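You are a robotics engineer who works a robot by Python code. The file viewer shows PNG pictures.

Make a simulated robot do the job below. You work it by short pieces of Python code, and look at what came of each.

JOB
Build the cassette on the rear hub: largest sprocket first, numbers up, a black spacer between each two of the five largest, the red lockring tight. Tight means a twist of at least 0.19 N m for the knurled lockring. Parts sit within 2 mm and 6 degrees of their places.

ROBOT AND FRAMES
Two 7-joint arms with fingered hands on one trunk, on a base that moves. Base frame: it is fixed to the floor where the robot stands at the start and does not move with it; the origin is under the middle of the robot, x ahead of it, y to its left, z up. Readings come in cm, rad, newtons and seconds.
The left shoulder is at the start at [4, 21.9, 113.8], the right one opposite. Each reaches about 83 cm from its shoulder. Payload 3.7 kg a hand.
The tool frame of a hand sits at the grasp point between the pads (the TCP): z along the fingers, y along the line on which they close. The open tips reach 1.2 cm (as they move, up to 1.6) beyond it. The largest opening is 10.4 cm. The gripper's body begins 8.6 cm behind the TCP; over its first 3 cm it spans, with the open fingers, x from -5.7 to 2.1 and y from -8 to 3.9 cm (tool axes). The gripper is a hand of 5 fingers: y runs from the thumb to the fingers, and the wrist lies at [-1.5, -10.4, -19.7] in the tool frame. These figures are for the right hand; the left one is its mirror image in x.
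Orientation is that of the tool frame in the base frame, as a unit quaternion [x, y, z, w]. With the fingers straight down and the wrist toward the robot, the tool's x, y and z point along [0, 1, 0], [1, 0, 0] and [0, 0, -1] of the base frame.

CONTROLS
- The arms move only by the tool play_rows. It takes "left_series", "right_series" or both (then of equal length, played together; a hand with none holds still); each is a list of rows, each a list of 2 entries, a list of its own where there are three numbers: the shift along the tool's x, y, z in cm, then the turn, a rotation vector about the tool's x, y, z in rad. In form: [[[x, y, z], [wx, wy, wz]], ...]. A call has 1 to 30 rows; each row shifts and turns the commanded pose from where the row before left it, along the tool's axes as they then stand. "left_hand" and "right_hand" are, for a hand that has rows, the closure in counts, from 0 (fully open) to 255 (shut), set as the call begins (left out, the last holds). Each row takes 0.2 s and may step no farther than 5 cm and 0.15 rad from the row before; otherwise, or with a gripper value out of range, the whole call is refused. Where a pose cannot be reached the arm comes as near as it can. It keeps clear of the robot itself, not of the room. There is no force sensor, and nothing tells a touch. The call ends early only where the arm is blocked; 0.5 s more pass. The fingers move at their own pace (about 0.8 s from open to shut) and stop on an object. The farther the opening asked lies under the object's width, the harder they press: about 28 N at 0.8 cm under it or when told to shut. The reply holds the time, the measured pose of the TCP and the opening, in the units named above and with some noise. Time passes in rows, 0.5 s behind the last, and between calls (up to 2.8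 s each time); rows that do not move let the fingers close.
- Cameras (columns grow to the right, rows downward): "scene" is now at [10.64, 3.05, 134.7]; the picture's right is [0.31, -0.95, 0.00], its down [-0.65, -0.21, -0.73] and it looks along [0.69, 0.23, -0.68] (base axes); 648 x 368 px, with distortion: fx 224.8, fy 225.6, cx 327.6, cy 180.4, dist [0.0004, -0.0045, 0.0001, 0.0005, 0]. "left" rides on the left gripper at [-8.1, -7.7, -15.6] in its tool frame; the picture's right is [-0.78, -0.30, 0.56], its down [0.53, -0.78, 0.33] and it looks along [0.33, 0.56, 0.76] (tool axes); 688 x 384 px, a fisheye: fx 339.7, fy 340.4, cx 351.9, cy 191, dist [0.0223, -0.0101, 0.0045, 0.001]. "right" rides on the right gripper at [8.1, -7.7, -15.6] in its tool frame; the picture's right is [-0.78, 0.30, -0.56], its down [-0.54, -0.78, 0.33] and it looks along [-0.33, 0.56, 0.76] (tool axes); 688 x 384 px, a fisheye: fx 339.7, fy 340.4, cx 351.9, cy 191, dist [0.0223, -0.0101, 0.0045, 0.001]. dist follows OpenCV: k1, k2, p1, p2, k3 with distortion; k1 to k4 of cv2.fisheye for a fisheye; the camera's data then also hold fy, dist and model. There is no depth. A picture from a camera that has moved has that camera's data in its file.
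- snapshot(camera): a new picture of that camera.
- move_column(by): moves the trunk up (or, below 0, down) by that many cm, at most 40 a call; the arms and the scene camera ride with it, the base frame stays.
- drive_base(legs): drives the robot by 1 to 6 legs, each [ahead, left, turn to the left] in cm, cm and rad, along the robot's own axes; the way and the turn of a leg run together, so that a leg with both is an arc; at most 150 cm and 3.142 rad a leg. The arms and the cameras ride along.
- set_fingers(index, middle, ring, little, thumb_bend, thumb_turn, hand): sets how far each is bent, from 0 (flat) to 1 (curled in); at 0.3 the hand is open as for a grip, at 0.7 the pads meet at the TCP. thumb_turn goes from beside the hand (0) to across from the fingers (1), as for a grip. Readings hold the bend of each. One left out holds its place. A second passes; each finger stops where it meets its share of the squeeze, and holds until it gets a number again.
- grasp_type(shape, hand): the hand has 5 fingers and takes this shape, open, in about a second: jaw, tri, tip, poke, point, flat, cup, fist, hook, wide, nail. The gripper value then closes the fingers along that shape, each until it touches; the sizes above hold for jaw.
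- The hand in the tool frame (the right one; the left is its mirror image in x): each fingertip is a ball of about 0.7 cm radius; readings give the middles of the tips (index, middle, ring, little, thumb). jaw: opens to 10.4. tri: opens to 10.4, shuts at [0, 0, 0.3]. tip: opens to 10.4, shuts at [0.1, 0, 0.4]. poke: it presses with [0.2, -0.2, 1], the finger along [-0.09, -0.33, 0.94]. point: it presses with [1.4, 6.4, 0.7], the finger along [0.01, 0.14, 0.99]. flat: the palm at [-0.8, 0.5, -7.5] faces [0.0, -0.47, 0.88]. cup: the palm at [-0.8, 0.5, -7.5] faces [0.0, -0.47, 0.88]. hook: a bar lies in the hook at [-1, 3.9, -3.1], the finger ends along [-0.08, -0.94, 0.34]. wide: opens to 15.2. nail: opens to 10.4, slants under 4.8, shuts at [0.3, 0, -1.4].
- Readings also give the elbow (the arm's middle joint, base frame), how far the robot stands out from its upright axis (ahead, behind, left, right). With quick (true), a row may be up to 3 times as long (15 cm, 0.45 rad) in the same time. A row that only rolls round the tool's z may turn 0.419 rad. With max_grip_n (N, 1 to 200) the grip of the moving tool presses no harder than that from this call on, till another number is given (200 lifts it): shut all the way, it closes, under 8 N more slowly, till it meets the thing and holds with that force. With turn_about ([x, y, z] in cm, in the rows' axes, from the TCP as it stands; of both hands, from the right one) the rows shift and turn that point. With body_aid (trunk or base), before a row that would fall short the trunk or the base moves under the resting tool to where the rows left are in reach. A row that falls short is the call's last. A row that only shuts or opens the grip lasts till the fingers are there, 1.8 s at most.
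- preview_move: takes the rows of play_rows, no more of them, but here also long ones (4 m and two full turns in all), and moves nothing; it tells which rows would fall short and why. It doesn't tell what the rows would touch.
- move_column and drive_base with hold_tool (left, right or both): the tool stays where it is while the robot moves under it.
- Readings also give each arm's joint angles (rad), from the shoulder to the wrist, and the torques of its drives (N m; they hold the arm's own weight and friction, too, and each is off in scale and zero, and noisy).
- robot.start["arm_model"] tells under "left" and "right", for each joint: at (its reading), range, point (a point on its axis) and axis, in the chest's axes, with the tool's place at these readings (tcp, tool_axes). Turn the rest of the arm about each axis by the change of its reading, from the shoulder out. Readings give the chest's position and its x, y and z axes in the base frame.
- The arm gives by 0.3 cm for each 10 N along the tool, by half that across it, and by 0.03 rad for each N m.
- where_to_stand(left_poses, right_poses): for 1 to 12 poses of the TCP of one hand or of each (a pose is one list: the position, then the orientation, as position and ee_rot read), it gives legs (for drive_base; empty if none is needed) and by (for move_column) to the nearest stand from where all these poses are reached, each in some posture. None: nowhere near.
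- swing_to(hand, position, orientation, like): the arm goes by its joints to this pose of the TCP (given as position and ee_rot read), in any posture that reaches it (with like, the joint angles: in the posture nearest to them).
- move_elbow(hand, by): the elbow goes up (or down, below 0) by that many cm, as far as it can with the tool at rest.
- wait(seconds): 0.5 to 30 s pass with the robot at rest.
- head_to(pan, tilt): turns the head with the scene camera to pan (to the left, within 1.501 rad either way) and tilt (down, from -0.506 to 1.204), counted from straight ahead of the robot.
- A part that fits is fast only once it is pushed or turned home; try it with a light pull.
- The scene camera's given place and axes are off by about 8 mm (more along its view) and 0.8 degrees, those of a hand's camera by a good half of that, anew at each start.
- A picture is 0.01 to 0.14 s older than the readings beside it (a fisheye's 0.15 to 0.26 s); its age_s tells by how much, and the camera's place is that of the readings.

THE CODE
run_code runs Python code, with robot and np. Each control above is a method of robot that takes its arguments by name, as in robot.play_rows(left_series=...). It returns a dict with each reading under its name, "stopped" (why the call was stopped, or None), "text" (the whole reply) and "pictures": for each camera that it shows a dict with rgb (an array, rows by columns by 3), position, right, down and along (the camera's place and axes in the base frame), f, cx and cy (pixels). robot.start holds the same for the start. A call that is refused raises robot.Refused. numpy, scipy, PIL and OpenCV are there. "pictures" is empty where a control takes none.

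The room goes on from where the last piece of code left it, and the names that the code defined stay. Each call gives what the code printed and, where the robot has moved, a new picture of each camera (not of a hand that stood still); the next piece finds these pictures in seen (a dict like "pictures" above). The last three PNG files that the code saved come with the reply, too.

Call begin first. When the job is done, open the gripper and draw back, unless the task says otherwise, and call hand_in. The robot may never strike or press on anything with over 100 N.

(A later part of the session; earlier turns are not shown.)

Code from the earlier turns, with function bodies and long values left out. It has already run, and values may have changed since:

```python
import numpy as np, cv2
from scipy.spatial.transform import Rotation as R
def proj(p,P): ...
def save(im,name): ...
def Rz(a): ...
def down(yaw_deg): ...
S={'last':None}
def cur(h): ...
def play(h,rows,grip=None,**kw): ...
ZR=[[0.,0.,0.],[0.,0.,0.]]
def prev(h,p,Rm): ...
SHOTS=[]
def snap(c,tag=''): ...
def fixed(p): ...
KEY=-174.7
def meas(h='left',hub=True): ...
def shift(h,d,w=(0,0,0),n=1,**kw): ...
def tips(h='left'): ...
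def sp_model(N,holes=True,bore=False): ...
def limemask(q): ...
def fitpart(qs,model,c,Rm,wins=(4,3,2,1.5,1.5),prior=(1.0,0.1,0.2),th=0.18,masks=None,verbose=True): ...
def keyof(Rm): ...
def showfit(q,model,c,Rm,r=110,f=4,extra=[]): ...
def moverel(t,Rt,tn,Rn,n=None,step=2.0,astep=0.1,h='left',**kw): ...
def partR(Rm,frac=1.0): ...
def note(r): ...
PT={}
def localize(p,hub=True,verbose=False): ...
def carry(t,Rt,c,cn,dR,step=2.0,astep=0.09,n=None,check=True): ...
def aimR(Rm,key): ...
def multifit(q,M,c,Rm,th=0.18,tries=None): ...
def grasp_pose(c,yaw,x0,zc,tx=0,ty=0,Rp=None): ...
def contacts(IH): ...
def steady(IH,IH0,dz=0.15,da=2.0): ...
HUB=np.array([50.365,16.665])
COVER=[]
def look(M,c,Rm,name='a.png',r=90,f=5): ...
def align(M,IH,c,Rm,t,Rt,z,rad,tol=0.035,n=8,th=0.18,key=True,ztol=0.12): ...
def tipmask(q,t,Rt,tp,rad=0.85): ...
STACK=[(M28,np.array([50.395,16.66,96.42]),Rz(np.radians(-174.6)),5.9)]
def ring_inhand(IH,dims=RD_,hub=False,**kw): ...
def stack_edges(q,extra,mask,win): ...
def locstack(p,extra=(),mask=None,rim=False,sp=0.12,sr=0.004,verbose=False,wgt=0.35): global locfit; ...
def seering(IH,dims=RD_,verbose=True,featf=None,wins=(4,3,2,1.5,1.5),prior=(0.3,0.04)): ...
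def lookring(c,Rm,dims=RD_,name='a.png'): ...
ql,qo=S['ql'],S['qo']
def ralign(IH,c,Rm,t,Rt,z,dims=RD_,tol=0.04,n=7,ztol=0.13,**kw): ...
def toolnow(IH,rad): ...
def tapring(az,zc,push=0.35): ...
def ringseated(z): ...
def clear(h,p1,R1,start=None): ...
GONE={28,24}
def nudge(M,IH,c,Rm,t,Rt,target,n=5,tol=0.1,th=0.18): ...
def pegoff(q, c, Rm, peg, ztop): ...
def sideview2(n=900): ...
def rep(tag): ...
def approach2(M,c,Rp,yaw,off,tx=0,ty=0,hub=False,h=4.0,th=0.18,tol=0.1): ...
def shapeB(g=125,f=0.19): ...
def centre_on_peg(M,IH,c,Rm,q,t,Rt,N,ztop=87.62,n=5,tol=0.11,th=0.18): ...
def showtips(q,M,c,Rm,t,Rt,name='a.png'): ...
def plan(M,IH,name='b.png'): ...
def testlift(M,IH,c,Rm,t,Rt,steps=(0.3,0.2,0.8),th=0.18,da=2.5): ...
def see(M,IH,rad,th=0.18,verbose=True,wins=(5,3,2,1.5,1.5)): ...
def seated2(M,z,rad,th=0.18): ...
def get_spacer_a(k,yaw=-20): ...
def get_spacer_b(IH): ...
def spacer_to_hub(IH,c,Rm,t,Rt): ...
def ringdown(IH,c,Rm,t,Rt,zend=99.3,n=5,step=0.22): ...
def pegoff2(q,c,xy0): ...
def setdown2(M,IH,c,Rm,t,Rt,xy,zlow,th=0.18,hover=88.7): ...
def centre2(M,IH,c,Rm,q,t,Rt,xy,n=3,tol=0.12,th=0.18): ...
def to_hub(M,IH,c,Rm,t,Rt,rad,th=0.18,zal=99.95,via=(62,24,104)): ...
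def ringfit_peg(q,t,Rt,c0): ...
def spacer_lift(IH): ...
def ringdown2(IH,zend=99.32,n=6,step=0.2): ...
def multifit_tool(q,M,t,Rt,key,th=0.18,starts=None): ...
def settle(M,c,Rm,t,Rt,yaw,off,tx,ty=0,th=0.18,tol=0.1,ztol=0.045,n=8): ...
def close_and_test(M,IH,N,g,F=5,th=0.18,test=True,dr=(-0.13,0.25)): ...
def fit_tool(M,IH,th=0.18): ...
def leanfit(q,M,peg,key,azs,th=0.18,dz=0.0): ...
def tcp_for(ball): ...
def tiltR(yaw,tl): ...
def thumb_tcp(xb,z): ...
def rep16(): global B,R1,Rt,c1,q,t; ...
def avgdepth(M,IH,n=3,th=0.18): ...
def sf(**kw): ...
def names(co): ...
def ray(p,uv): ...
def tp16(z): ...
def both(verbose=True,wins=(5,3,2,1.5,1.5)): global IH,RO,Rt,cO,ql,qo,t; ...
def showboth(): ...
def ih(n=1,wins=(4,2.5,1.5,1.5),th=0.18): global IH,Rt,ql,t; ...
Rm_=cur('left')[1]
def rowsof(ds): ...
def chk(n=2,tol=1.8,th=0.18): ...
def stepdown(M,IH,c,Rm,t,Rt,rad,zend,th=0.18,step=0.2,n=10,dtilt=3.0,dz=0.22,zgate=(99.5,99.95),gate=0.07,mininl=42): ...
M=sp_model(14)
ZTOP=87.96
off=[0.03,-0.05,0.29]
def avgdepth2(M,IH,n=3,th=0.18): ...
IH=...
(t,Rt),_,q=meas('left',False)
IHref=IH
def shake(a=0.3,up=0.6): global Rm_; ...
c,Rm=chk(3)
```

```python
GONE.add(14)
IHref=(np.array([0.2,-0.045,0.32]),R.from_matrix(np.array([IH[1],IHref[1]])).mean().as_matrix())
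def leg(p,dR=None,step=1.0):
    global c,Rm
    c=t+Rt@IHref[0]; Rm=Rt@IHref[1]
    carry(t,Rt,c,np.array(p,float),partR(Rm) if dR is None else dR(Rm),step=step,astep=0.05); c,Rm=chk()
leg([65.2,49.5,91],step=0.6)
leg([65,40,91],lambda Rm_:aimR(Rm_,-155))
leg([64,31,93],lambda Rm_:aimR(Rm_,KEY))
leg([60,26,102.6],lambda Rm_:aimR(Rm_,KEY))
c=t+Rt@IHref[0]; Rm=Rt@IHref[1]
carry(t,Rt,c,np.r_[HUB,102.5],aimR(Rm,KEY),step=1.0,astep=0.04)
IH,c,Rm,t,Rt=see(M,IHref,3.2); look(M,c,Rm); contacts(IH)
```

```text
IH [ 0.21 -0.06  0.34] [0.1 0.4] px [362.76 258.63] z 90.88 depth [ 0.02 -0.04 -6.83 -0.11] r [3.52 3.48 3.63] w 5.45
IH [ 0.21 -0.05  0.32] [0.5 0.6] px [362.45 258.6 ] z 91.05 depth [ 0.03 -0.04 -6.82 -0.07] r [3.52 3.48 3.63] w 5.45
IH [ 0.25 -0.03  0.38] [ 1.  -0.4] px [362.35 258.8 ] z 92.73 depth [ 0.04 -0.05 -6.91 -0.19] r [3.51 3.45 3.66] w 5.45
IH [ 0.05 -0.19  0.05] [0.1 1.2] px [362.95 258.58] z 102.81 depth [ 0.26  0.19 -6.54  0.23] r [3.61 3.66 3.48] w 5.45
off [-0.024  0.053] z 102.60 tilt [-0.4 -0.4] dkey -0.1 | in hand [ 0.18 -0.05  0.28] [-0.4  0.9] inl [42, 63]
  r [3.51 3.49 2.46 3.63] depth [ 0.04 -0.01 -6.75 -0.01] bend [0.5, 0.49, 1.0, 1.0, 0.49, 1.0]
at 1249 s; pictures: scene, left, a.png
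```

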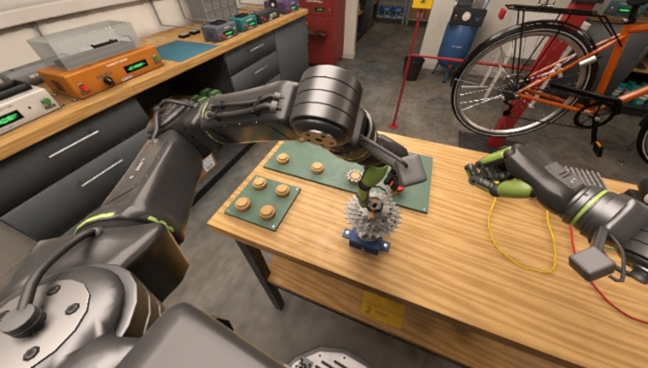

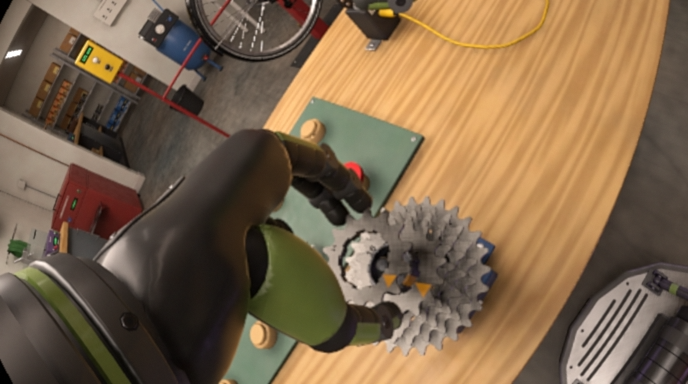

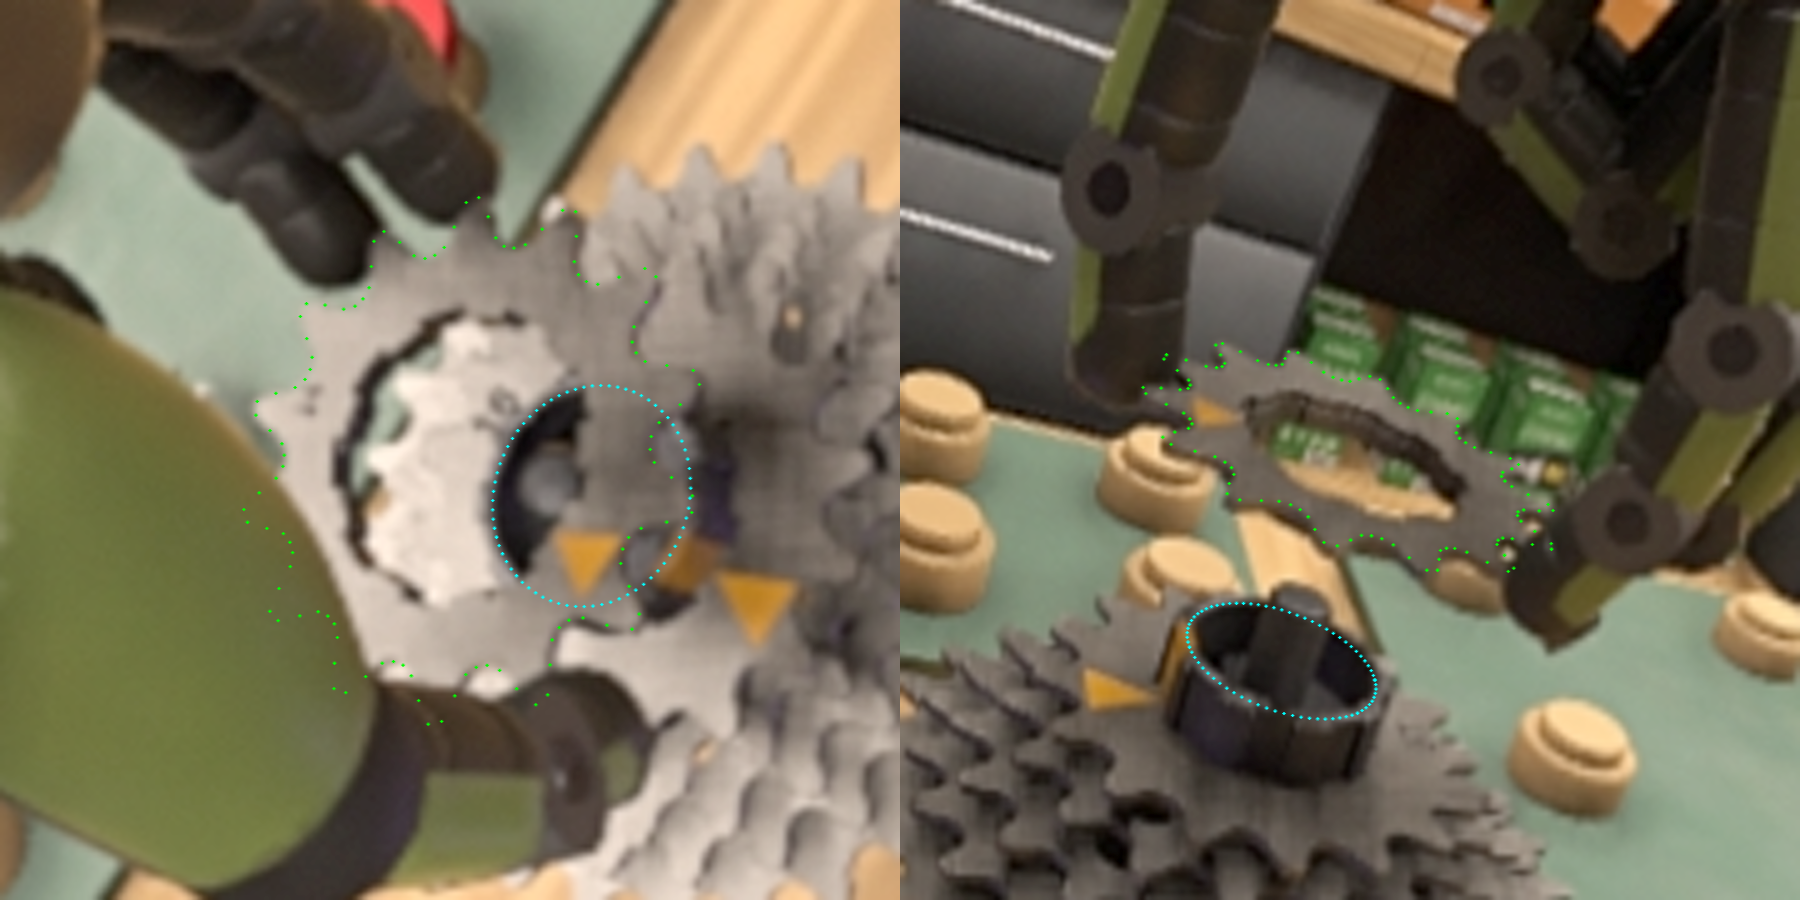

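```python
IH0=IH
carry(t,Rt,c,np.r_[HUB,101.3],aimR(Rm,KEY),step=0.5); IH,c,Rm,t,Rt=see(M,IH0,3.2)
assert steady(IH,IH0,dz=0.3,da=3)
carry(t,Rt,c,np.r_[HUB,100.6],aimR(Rm,KEY),step=0.5); IH,c,Rm,t,Rt=see(M,IH0,3.2)
assert steady(IH,IH0,dz=0.3,da=3)
IH,c,Rm,t,Rt=align(M,IH,c,Rm,t,Rt,100.28,3.2,tol=0.045,n=8)
look(M,c,Rm); contacts(IH)
```

```text
off [-0.019  0.066] z 101.44 tilt [ 0.2 -0.4] dkey -0.3 | in hand [ 0.18 -0.05  0.22] [-0.1  1.4] inl [50, 69]
  drift 0.059 0.58 OK
off [-0.046 -0.085] z 100.72 tilt [ 0.2 -0.5] dkey -0.2 | in hand [ 0.16 -0.07  0.22] [-0.5  1.9] inl [55, 59]
  drift 0.068 0.97 OK
off [-0.1    0.019] z 100.12 tilt [-0.1  0.1] dkey -0.1 | in hand [ 0.21 -0.05  0.29] [-0.3  1.2] inl [60, 80]
off [-0.009  0.025] z 100.09 tilt [-0.1  0.1] dkey 0.0 | in hand [ 0.21 -0.06  0.3 ] [-0.2  1.1] inl [57, 84]
off [0.011 0.072] z 100.31 tilt [0.  0.4] dkey -0.2 | in hand [ 0.19 -0.05  0.3 ] [0.1 1.3] inl [60, 80]
off [ 0.066 -0.048] z 100.41 tilt [-0.1  0.7] dkey -0.1 | in hand [ 0.18 -0.07  0.28] [0.4 1. ] inl [55, 82]
off [ 0.108 -0.137] z 100.29 tilt [ 0.1 -0.2] dkey -0.3 | in hand [ 0.19 -0.06  0.24] [-0.   1.2] inl [55, 71]
off [ 0.088 -0.068] z 100.13 tilt [ 0.2 -0.2] dkey -0.3 | in hand [ 0.2  -0.04  0.32] [-0.1  1.2] inl [59, 84]
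off [-0.015  0.011] z 100.35 tilt [ 0.2 -0.3] dkey -0.4 | in hand [ 0.18 -0.06  0.27] [0.  1.2] inl [53, 77]
aligned
  r [3.52 3.5  2.43 3.62] depth [ 0.04 -0.02 -6.75  0.02] bend [0.5, 0.49, 1.0, 1.0, 0.49, 1.0]
at 1254 s; pictures: scene, left, a.png
```

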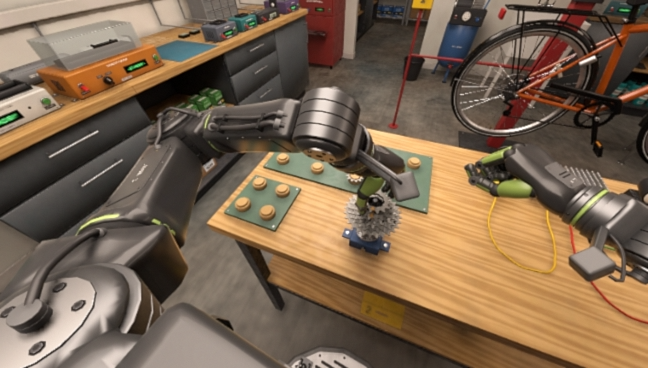

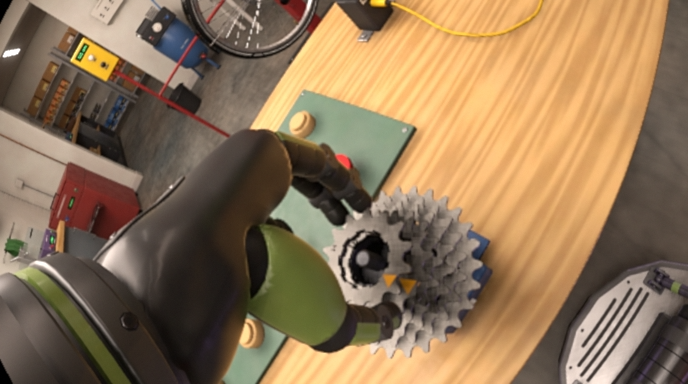

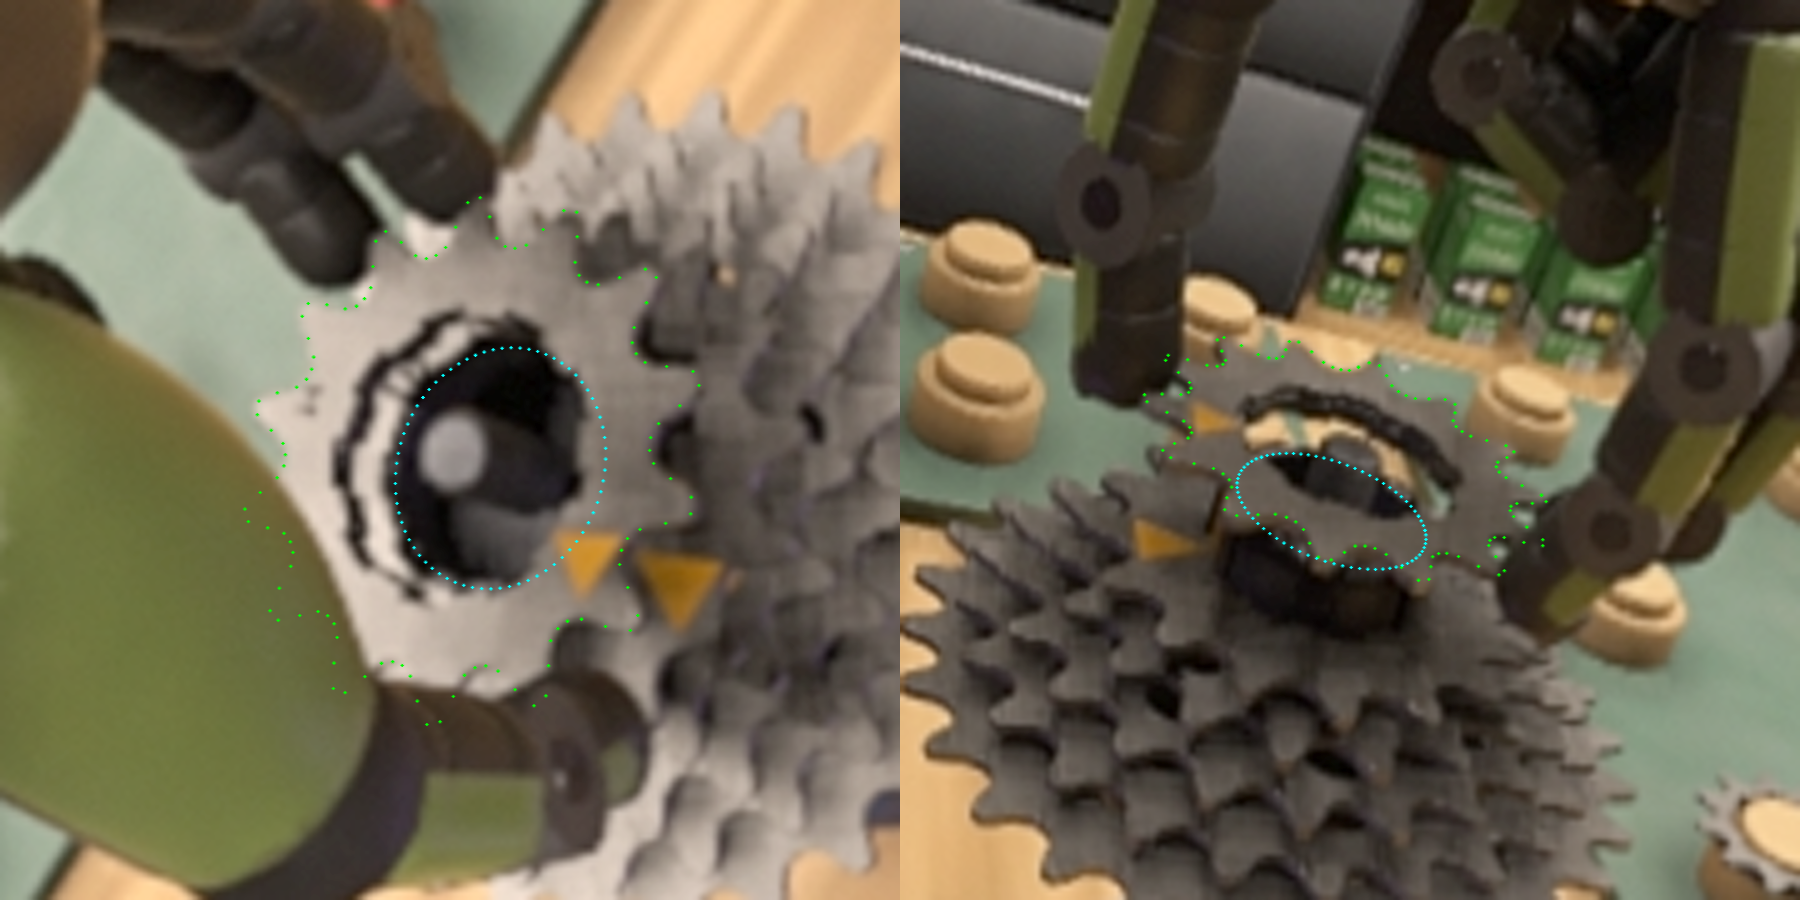

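```python
ok,IH,c,Rm,t,Rt=stepdown(M,IH,c,Rm,t,Rt,3.2,99.42,n=16,step=0.17,dtilt=2.8,dz=0.17,gate=0.065,zgate=(99.85,100.2))
print(ok); look(M,c,Rm); contacts(IH)
```

```text
off [-0.061  0.032] z 100.35 tilt [ 0.2 -0.3] dkey -0.3 | in hand [ 0.17 -0.07  0.23] [-0.   1.3] inl [55, 84]
off [-0.095  0.15 ] z 100.17 tilt [ 0.4 -0.4] dkey -0.2 | in hand [ 0.19 -0.05  0.27] [-0.2  1.5] inl [65, 82]
off [0.015 0.034] z 100.05 tilt [ 0.4 -0.4] dkey -0.1 | in hand [ 0.21 -0.05  0.31] [-0.1  1.5] inl [60, 82]
off [ 0.062 -0.061] z 99.97 tilt [ 0.4 -0.4] dkey -0.2 | in hand [ 0.18 -0.07  0.23] [-0.1  1.6] inl [56, 74]
off [ 0.044 -0.038] z 99.87 tilt [-0.1 -2.3] dkey -0.1 | in hand [ 0.21 -0.05  0.23] [-2.1  1.8] inl [59, 72]
off [ 0.005 -0.025] z 99.75 tilt [-0.1 -1.7] dkey -0.2 | in hand [ 0.19 -0.08  0.19] [-1.5  1.6] inl [55, 67]
off [-0.024  0.013] z 99.48 tilt [0.1 0.2] dkey -0.1 | in hand [ 0.18 -0.02  0.26] [0.3 1. ] inl [64, 89]
off [-0.014  0.018] z 99.39 tilt [0.3 0.4] dkey 0.4 | in hand [ 0.15 -0.01  0.28] [0.6 1. ] inl [71, 97]
True
  r [3.65 3.55 2.39 3.63] depth [-0.01  0.01 -6.79  0.01] bend [0.49, 0.49, 1.0, 1.0, 0.49, 1.0]
at 1259 s; pictures: scene, left, a.png
```

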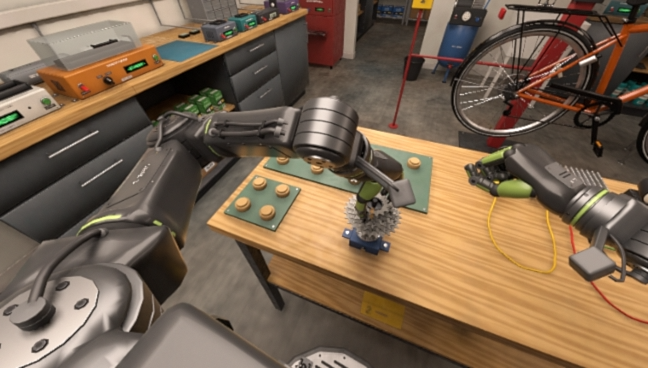

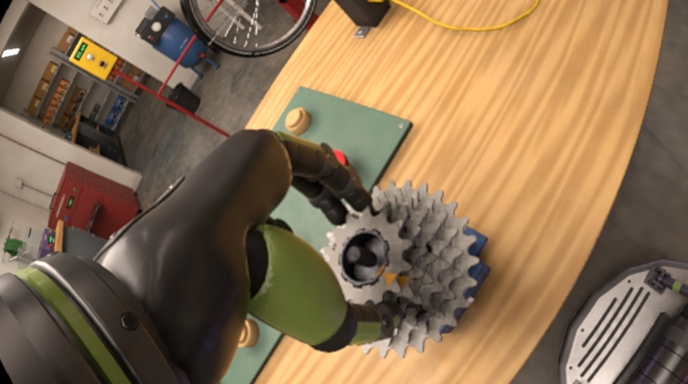

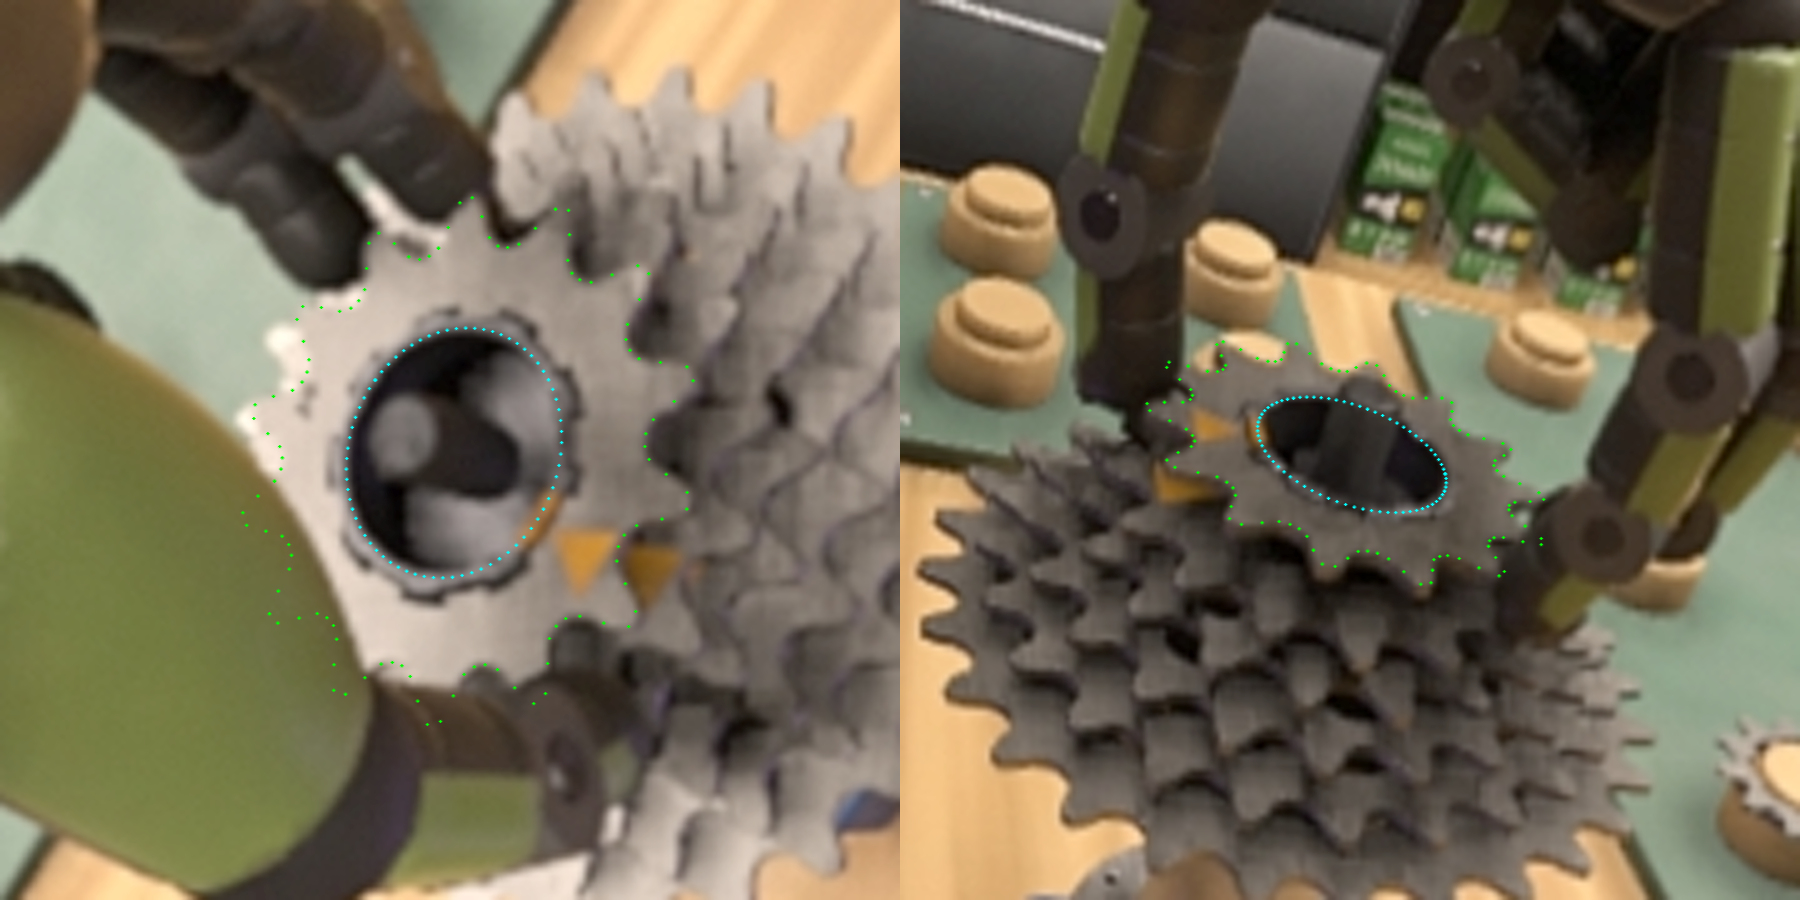

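```python
carry(t,Rt,c,np.r_[c[:2],c[2]-0.08],np.eye(3),n=1)
play('left',[ZR]*5,75)
shift('left',[0,0,5.0],n=5)
for i in range(2): c,Rm=seated2(M,99.02,3.2)
look(M,c,Rm)
```

```text
fit c [50.377 16.69  98.965] tilt [0.13 0.01] key -174.39 inl [(67, 95), (83, 104)] sd [0.006 0.006 0.007] [0.18 0.18 0.12]
fit c [50.377 16.683 98.971] tilt [ 0.07 -0.02] key -174.43 inl [(73, 98), (80, 102)] sd [0.006 0.006 0.007] [0.18 0.19 0.12]
at 1263 s; pictures: scene, left, a.png
```

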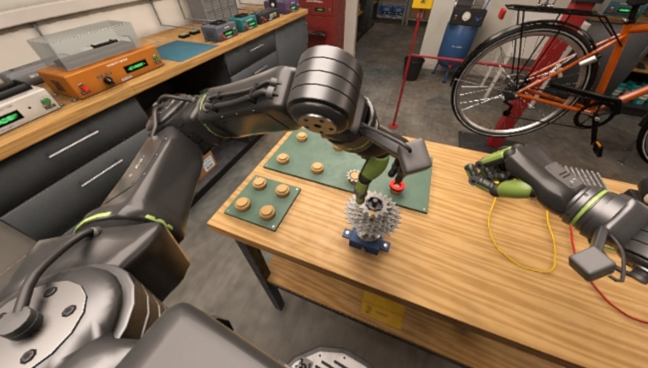

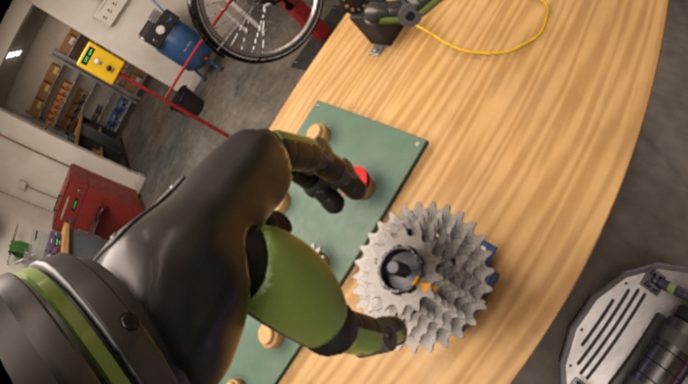

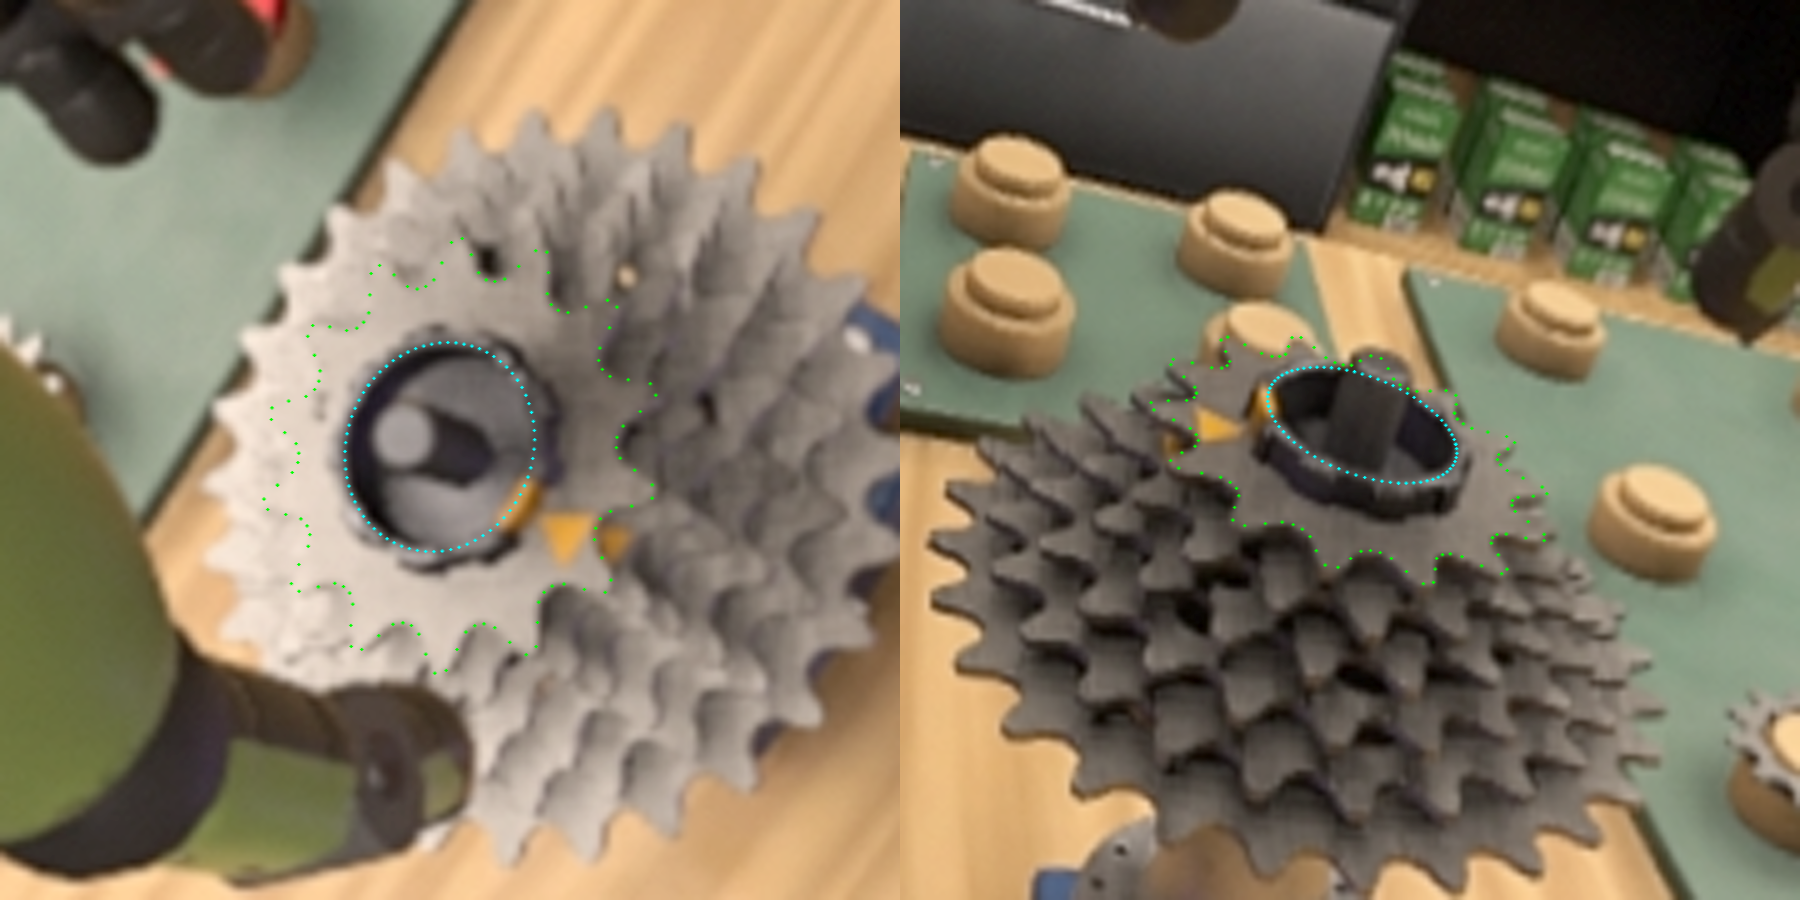

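```python
STACK.append((M,np.r_[HUB+[0.012,0.015],98.97],Rz(np.radians(-174.4)),3.2)); COVER.append((np.r_[HUB,98.97],3.2))
STACK[-2]=STACK[-2][:3]+(3.55,); COVER[-2]=(COVER[-2][0],3.55)
M14=M; M=sp_model(12)
c12=np.array([67.08,26.23,87.96]); R12=Rz(np.radians(-88.5))
(t,Rt)=cur('left')
play('left',[ZR]*2,95,max_grip_n=30)
moverel(t,Rt,[62,25,106],down(10),step=2,astep=0.12)
(t,Rt)=cur('left'); print(prev('left',c12+[0,0,14],down(45))[:30],prev('left',c12+[0,0,0.4],down(45))[:30])
moverel(t,Rt,c12+[0,0,14],down(45),step=2,astep=0.12)
(t,Rt),_,q=meas('left',False)
moverel(t,Rt,c12+[0,0,5],down(45),step=1.5)
(t,Rt),_,q=meas('left',False)
c,Rm=multifit(q,M,c12,R12)
pr=snap('right')
save(showfit(q,M,c,Rm,r=70,f=6,extra=[np.array([c+Rm@[r_,0,0] for r_ in np.linspace(1.7,2.2,8)])]),'a.png'); save(pr['rgb'],'b.png'); print(PT.get(12),S['last']['left_elbow'])
```

```text
every row is in reach
left fin every row is in reach
left fin
fit c [67.061 26.36  87.773] tilt [-0.29 -0.  ] key -87.72 inl [(83, 89)] sd [0.007 0.039 0.077] [0.54 0.48 0.15]
[67.081 26.23  88.   ] [43.57, 45.41, 114.31]
at 1270 s; pictures: scene, left, a.png, b.png
```

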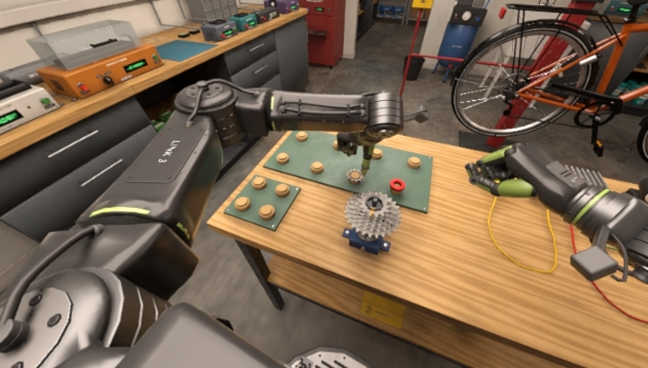

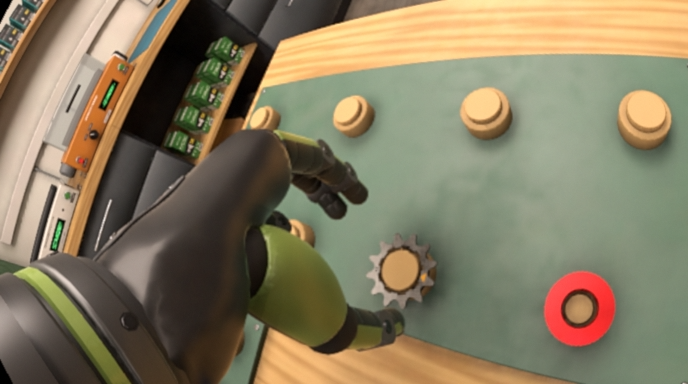

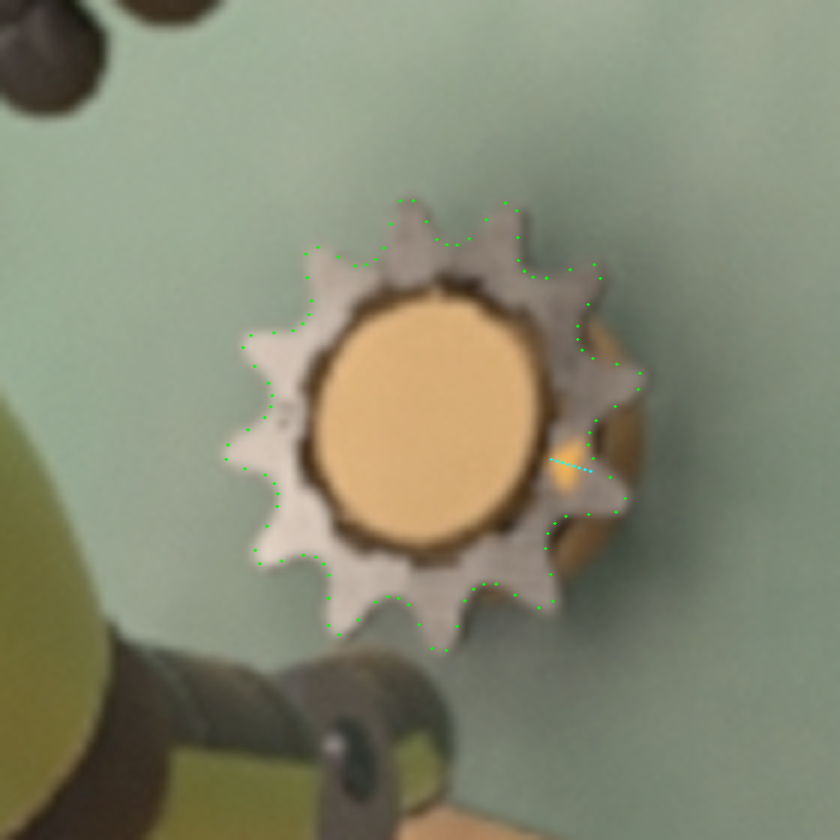

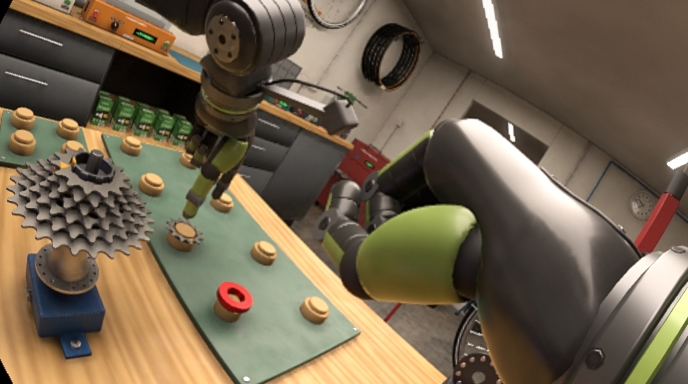

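```python
qo=localize(pr,False)
c2,R2_=fitpart([q,qo],M,c12,Rz(np.radians(-87.7)),wins=(4,3,2,1.5))
ZTOP=87.96
v=c-q['position']; c=q['position']+v*(ZTOP-q['position'][2])/v[2]; print(c); Rm=Rz(np.radians(-87.7))
off=[0.03,-0.08,0.30]
_,Rg=grasp_pose(c,45,0,0,0.7,0,None)
def knownz(q,c0,R0):
    c,Rm=fitpart([q],M,c0,R0,verbose=False,wins=(6,4,3,2,1.5)); v=c-q['position']; return q['position']+v*(ZTOP-q['position'][2])/v[2],c[2]
c0=c.copy()
for hh in (1.8,0.7,0,0,0,0,0):
    tp=c-Rg@np.array(off); e=Rg.T@(tp-t)
    if hh==0 and np.linalg.norm(e[:2])<0.1 and abs(e[2])<0.06: break
    moverel(t,Rt,tp+[0,0,hh],Rg,step=0.8); (t,Rt),_,q=meas('left',False); c,zf=knownz(q,c0,Rm); print(hh,c,round(zf,2),(Rt.T@(c-t)).round(2))
IH=(Rt.T@(c-t),Rt.T@Rm); contacts(IH)
play('left',[ZR]*4,120,max_grip_n=5)
dep,IH,c,Rm,q,t,Rt=avgdepth2(M,IH)
showtips(q,M,c,Rm,t,Rt); print(tips()[[0,1,4]].round(2).tolist())
```

```text
fit c [67.063 26.354 87.796] tilt [0.36 0.71] key -87.6 inl [(81, 89), (47, 88)] sd [0.005 0.011 0.016] [0.31 0.35 0.14]
[67.064 26.263 87.96 ]
1.8 [67.103 26.222 87.96 ] 87.66 [-0.   -0.14  2.18]
0.7 [67.094 26.237 87.96 ] 87.8 [ 0.01 -0.13  0.97]
0 [67.092 26.23  87.96 ] 87.86 [-0.   -0.19  0.34]
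0 [67.085 26.26  87.96 ] 87.81 [ 0.08 -0.06  0.31]
  r [4.24 4.05 2.53 3.96] depth [-0.03 -0.09 -5.89 -0.01] bend [0.45, 0.45, 0.95, 0.96, 0.45, 0.99]
IH [0.05 0.16 0.35] [-0.1  0.5] fit z [87.83 87.83 87.8 ] r [3.46 3.35 3.73] depth fit [-0.07 -0.08 -0.21] known z [ 0.07  0.06 -0.07]
[[-0.77, 3.51, 0.49], [0.86, 3.38, 0.48], [0.05, -3.59, 0.29]]
at 1276 s; pictures: scene, left, a.png
```

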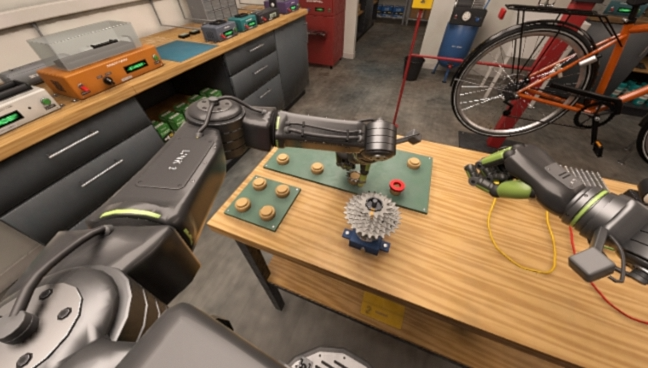

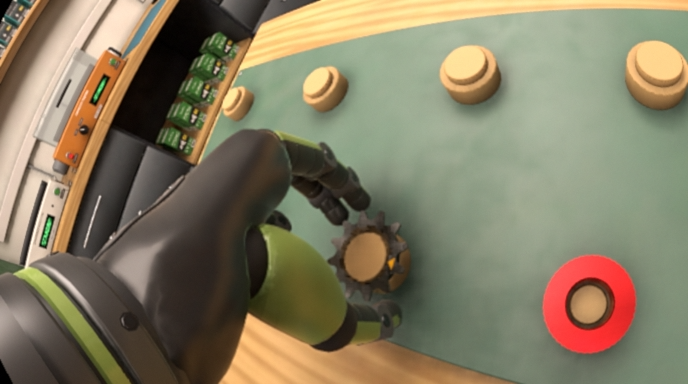

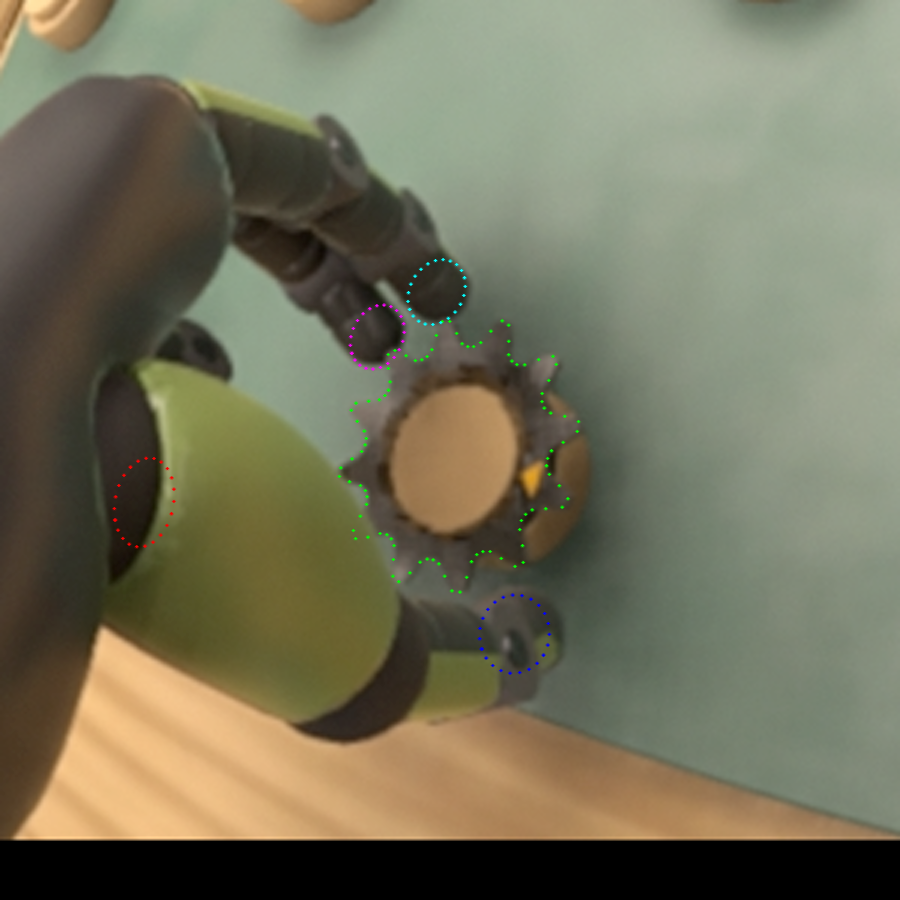

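```python
print(type(SHOTS),len(SHOTS))
rows=[]
L_=SHOTS if isinstance(SHOTS,list) else list(SHOTS.values())
last=None
for p in L_[::-1][:700]:
    if p.get('cam')!='left' or 'rgb' not in p: continue
    if p['read']['clock']<1040: break
    pf_=fixed(p); uv=proj(pf_,c12[None])[0]; v=c12-pf_['position']; d=np.linalg.norm(v)
    if not(30<uv[0]<660 and 30<uv[1]<355) or d>42: continue
    if last is not None and np.linalg.norm(pf_['position']-last)<3: continue
    m=limemask(pf_); 
    if m[int(uv[1])-20:int(uv[1])+20,int(uv[0])-20:int(uv[0])+20].mean()>0.05 or uv[0]<300 and uv[1]>130: continue
    try:
        qq=localize(p,False); cc,RR_=fitpart([qq],M,c12,Rz(np.radians(-88)),wins=(4,3,2,1.5),verbose=False)
        v=cc-qq['position']; ck=qq['position']+v*(87.96-qq['position'][2])/v[2]; po,pg,k=pegoff2(qq,ck,PT[12][:2])
    except Exception as e: continue
    last=pf_['position']; h_=v[:2]/-v[2]
    print(p['read']['clock'],'d',round(d,1),'h',h_.round(2),'fit z',cc[2].round(2),'key',round(keyof(RR_),1),'off',po.round(3),'peg',pg[:2].round(2),k); rows.append((h_,po,k,p['read']['clock'],cc[2]))
```

```text
<class 'list'> 1111
1275.7 d 19.5 h [-0.    0.68] fit z 87.82 key -87.9 off [0.095 0.082] peg [67.08 26.25] 72
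1269.5 d 23.9 h [-0.02  0.52] fit z 87.77 key -87.7 off [-0.017  0.019] peg [67.08 26.24] 72
1267.3 d 31.7 h [-0.01  0.36] fit z 87.88 key -87.3 off [-0.006  0.01 ] peg [67.07 26.19] 72
1245.3 d 35.6 h [0.57 0.13] fit z 87.98 key -87.8 off [ 0.052 -0.008] peg [67.03 26.23] 40
1241.9 d 24.9 h [ 0.65 -0.04] fit z 87.76 key -87.5 off [-0.013  0.029] peg [67.07 26.2 ] 72
1239.4 d 22.7 h [ 0.55 -0.33] fit z 87.84 key -87.5 off [-0.02   0.025] peg [67.1  26.23] 72
1126.5 d 36.4 h [0.47 0.18] fit z 88.01 key -87.6 off [0.003 0.005] peg [67.06 26.22] 72
1071.4 d 21.5 h [-0.16  0.3 ] fit z 87.8 key -87.5 off [ 0.005 -0.023] peg [67.08 26.23] 72
1068.0 d 17.6 h [-0.2   0.31] fit z 87.84 key -87.5 off [-0.002 -0.025] peg [67.08 26.24] 72
1055.6 d 20.9 h [-0.15  0.1 ] fit z 87.81 key -87.5 off [ 0.01  -0.022] peg [67.06 26.25] 72
1046.3 d 16.2 h [-0.19  0.14] fit z 87.87 key -87.6 off [ 0.018 -0.013] peg [67.08 26.23] 62
at 1276 s; pictures: none, as the robot has not moved
```

```python
M=(M[0]*0.991,)+tuple(M[1:])
dep,IH,c,Rm,q,t,Rt=avgdepth2(M,IH)
_,Rg=grasp_pose(c,45,0,0,1.0,0,None); off=[0.03,-0.08,0.31]
for i in range(5):
    tp=c-Rg@np.array(off); e=Rg.T@(tp-t)
    if i>0 and np.linalg.norm(e[:2])<0.13 and abs(e[2])<0.035: break
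    moverel(t,Rt,tp,Rg,n=1); dep,IH,c,Rm,q,t,Rt=avgdepth2(M,(Rg.T@(c-tp),IH[1]),n=2)
showtips(q,M,c,Rm,t,Rt); print(tips()[[0,1,4]].round(2).tolist(),pegoff2(q,c,PT[12][:2]))
```

```text
IH [0.02 0.14 0.29] [-0.1  0.5] fit z [87.99 87.97 88.01] r [3.46 3.34 3.73] depth fit [ 0.1   0.1  -0.04] known z [ 0.07  0.06 -0.07]
IH [-0.06 -0.11  0.26] [0.3 0.9] fit z [88.04 88.01] r [3.68 3.6  3.5 ] depth fit [0.12 0.11 0.04] known z [ 0.06  0.04 -0.03]
IH [-0.02 -0.09  0.25] [0.2 0.9] fit z [87.96 88.02] r [3.68 3.58 3.5 ] depth fit [0.11 0.1  0.02] known z [ 0.08  0.07 -0.01]
IH [ 0.09 -0.14  0.26] [-0.4  1.1] fit z [87.95 88.05] r [3.75 3.6  3.45] depth fit [0.09 0.09 0.03] known z [ 0.05  0.05 -0.01]
IH [ 0.14 -0.09  0.38] [-0.3  1.2] fit z [88.01 87.9 ] r [3.71 3.54 3.5 ] depth fit [-0.06 -0.06 -0.11] known z [-0.06 -0.06 -0.11]
IH [ 0.05 -0.01  0.42] [0.3 0.9] fit z [87.98 87.9 ] r [3.62 3.49 3.57] depth fit [-0.08 -0.1  -0.18] known z [-0.07 -0.08 -0.16]
[[-0.77, 3.51, 0.49], [0.86, 3.38, 0.48], [0.05, -3.59, 0.29]] (array([0.069, 0.094]), array([67.065, 26.235, 88.   ]), 72)
at 1285 s; pictures: scene, a.png
```

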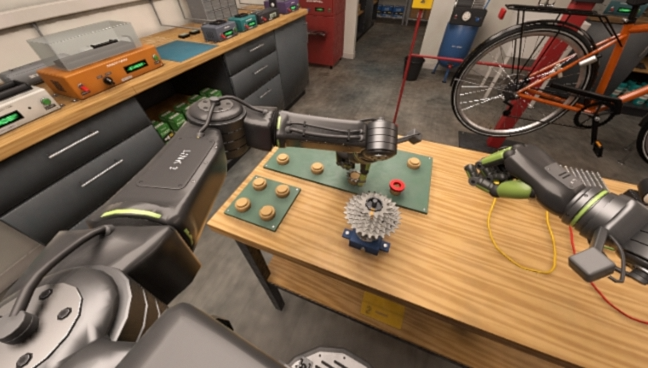

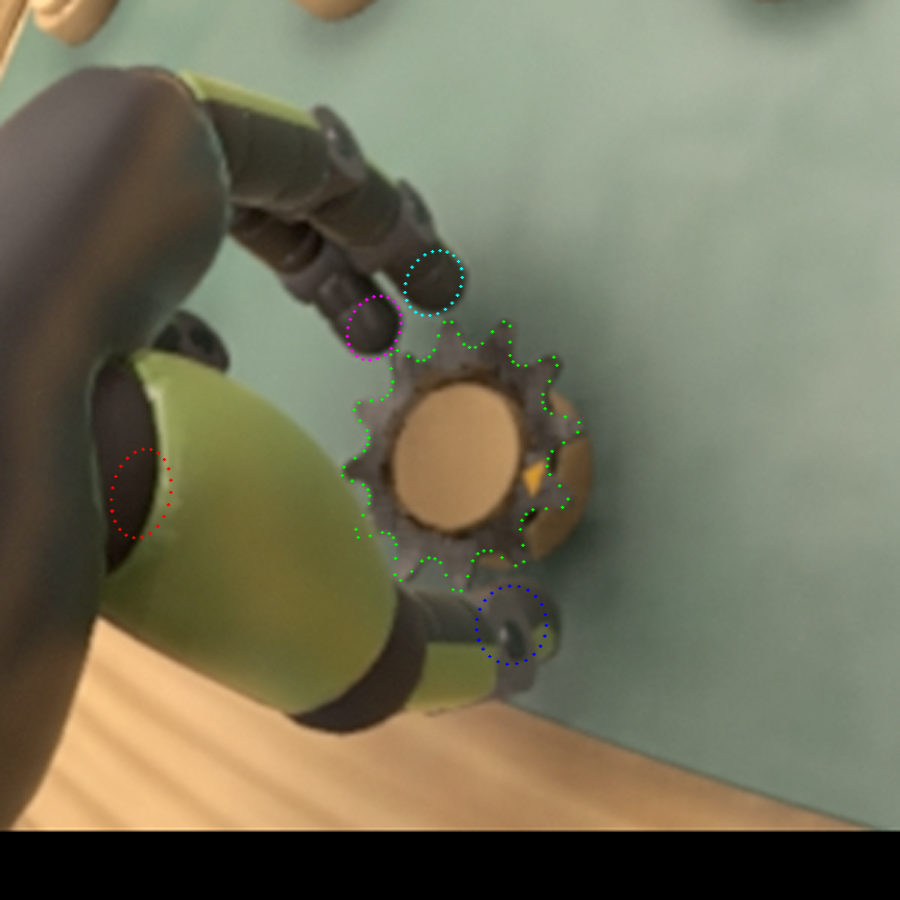

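```python
for i in range(5):
    e=IH[0][2]-0.295
    if abs(e)<0.03: break
    shift('left',[0,0,-e*0.85],n=1); dep,IH,c,Rm,q,t,Rt=avgdepth2(M,IH,n=2)
good=abs(IH[0][2]-0.295)<0.04 and np.linalg.norm(IH[0][:2]-[0.03,-0.08])<0.2
print(good)
if good:
    play('left',[ZR]*9,161,max_grip_n=5)
    c,Rm=ih(3); note(robot.wait(seconds=1.5)); c,Rm=ih(3); print(tips()[[0,1,4]].round(2).tolist())
    (t,Rt),_,q=meas('left',False); c=t+Rt@IH[0]; Rm=Rt@IH[1]; print(pegoff2(q,c,PT[12][:2])); showtips(q,M,c,Rm,t,Rt)
```

```text
IH [ 0.03 -0.01  0.4 ] [0.4 0.9] fit z [87.95 87.99] r [3.61 3.49 3.58] depth fit [-0.04 -0.06 -0.14] known z [-0.05 -0.07 -0.15]
IH [ 0.02 -0.05  0.25] [0.3 0.9] fit z [87.93 87.96] r [3.66 3.54 3.53] depth fit [ 0.09  0.08 -0.  ] known z [0.11 0.09 0.01]
IH [ 0.08 -0.06  0.26] [0.4 0.8] fit z [88.  87.9] r [3.67 3.53 3.53] depth fit [ 0.09  0.07 -0.02] known z [ 0.1   0.08 -0.  ]
IH [ 0.06 -0.1   0.24] [0.3 0.8] fit z [88.15 87.94] r [3.69 3.55 3.51] depth fit [0.17 0.15 0.07] known z [ 0.08  0.06 -0.02]
IH [ 0.06 -0.03  0.31] [0.3 0.9] fit z [87.96 87.92] r [3.64 3.51 3.56] depth fit [ 0.02  0.01 -0.07] known z [ 0.04  0.03 -0.05]
True
IH [ 0.07 -0.03  0.3 ] [0.7 1.7] px [364.14 257.09] z 87.90 depth [-0.06  0.03 -6.83  0.  ] r [3.16 3.13 3.16] w 4.63
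IH [ 0.07 -0.03  0.31] [0.6 1.7] px [364.13 257.02] z 87.90 depth [-0.07  0.03 -6.84 -0.01] r [3.16 3.12 3.16] w 4.63
[[-0.83, 3.0, 0.41], [0.87, 2.99, 0.52], [0.02, -3.19, 0.3]]
(array([0.078, 0.1  ]), array([67.104, 26.247, 88.   ]), 72)
at 1296 s; pictures: scene, left, a.png
```

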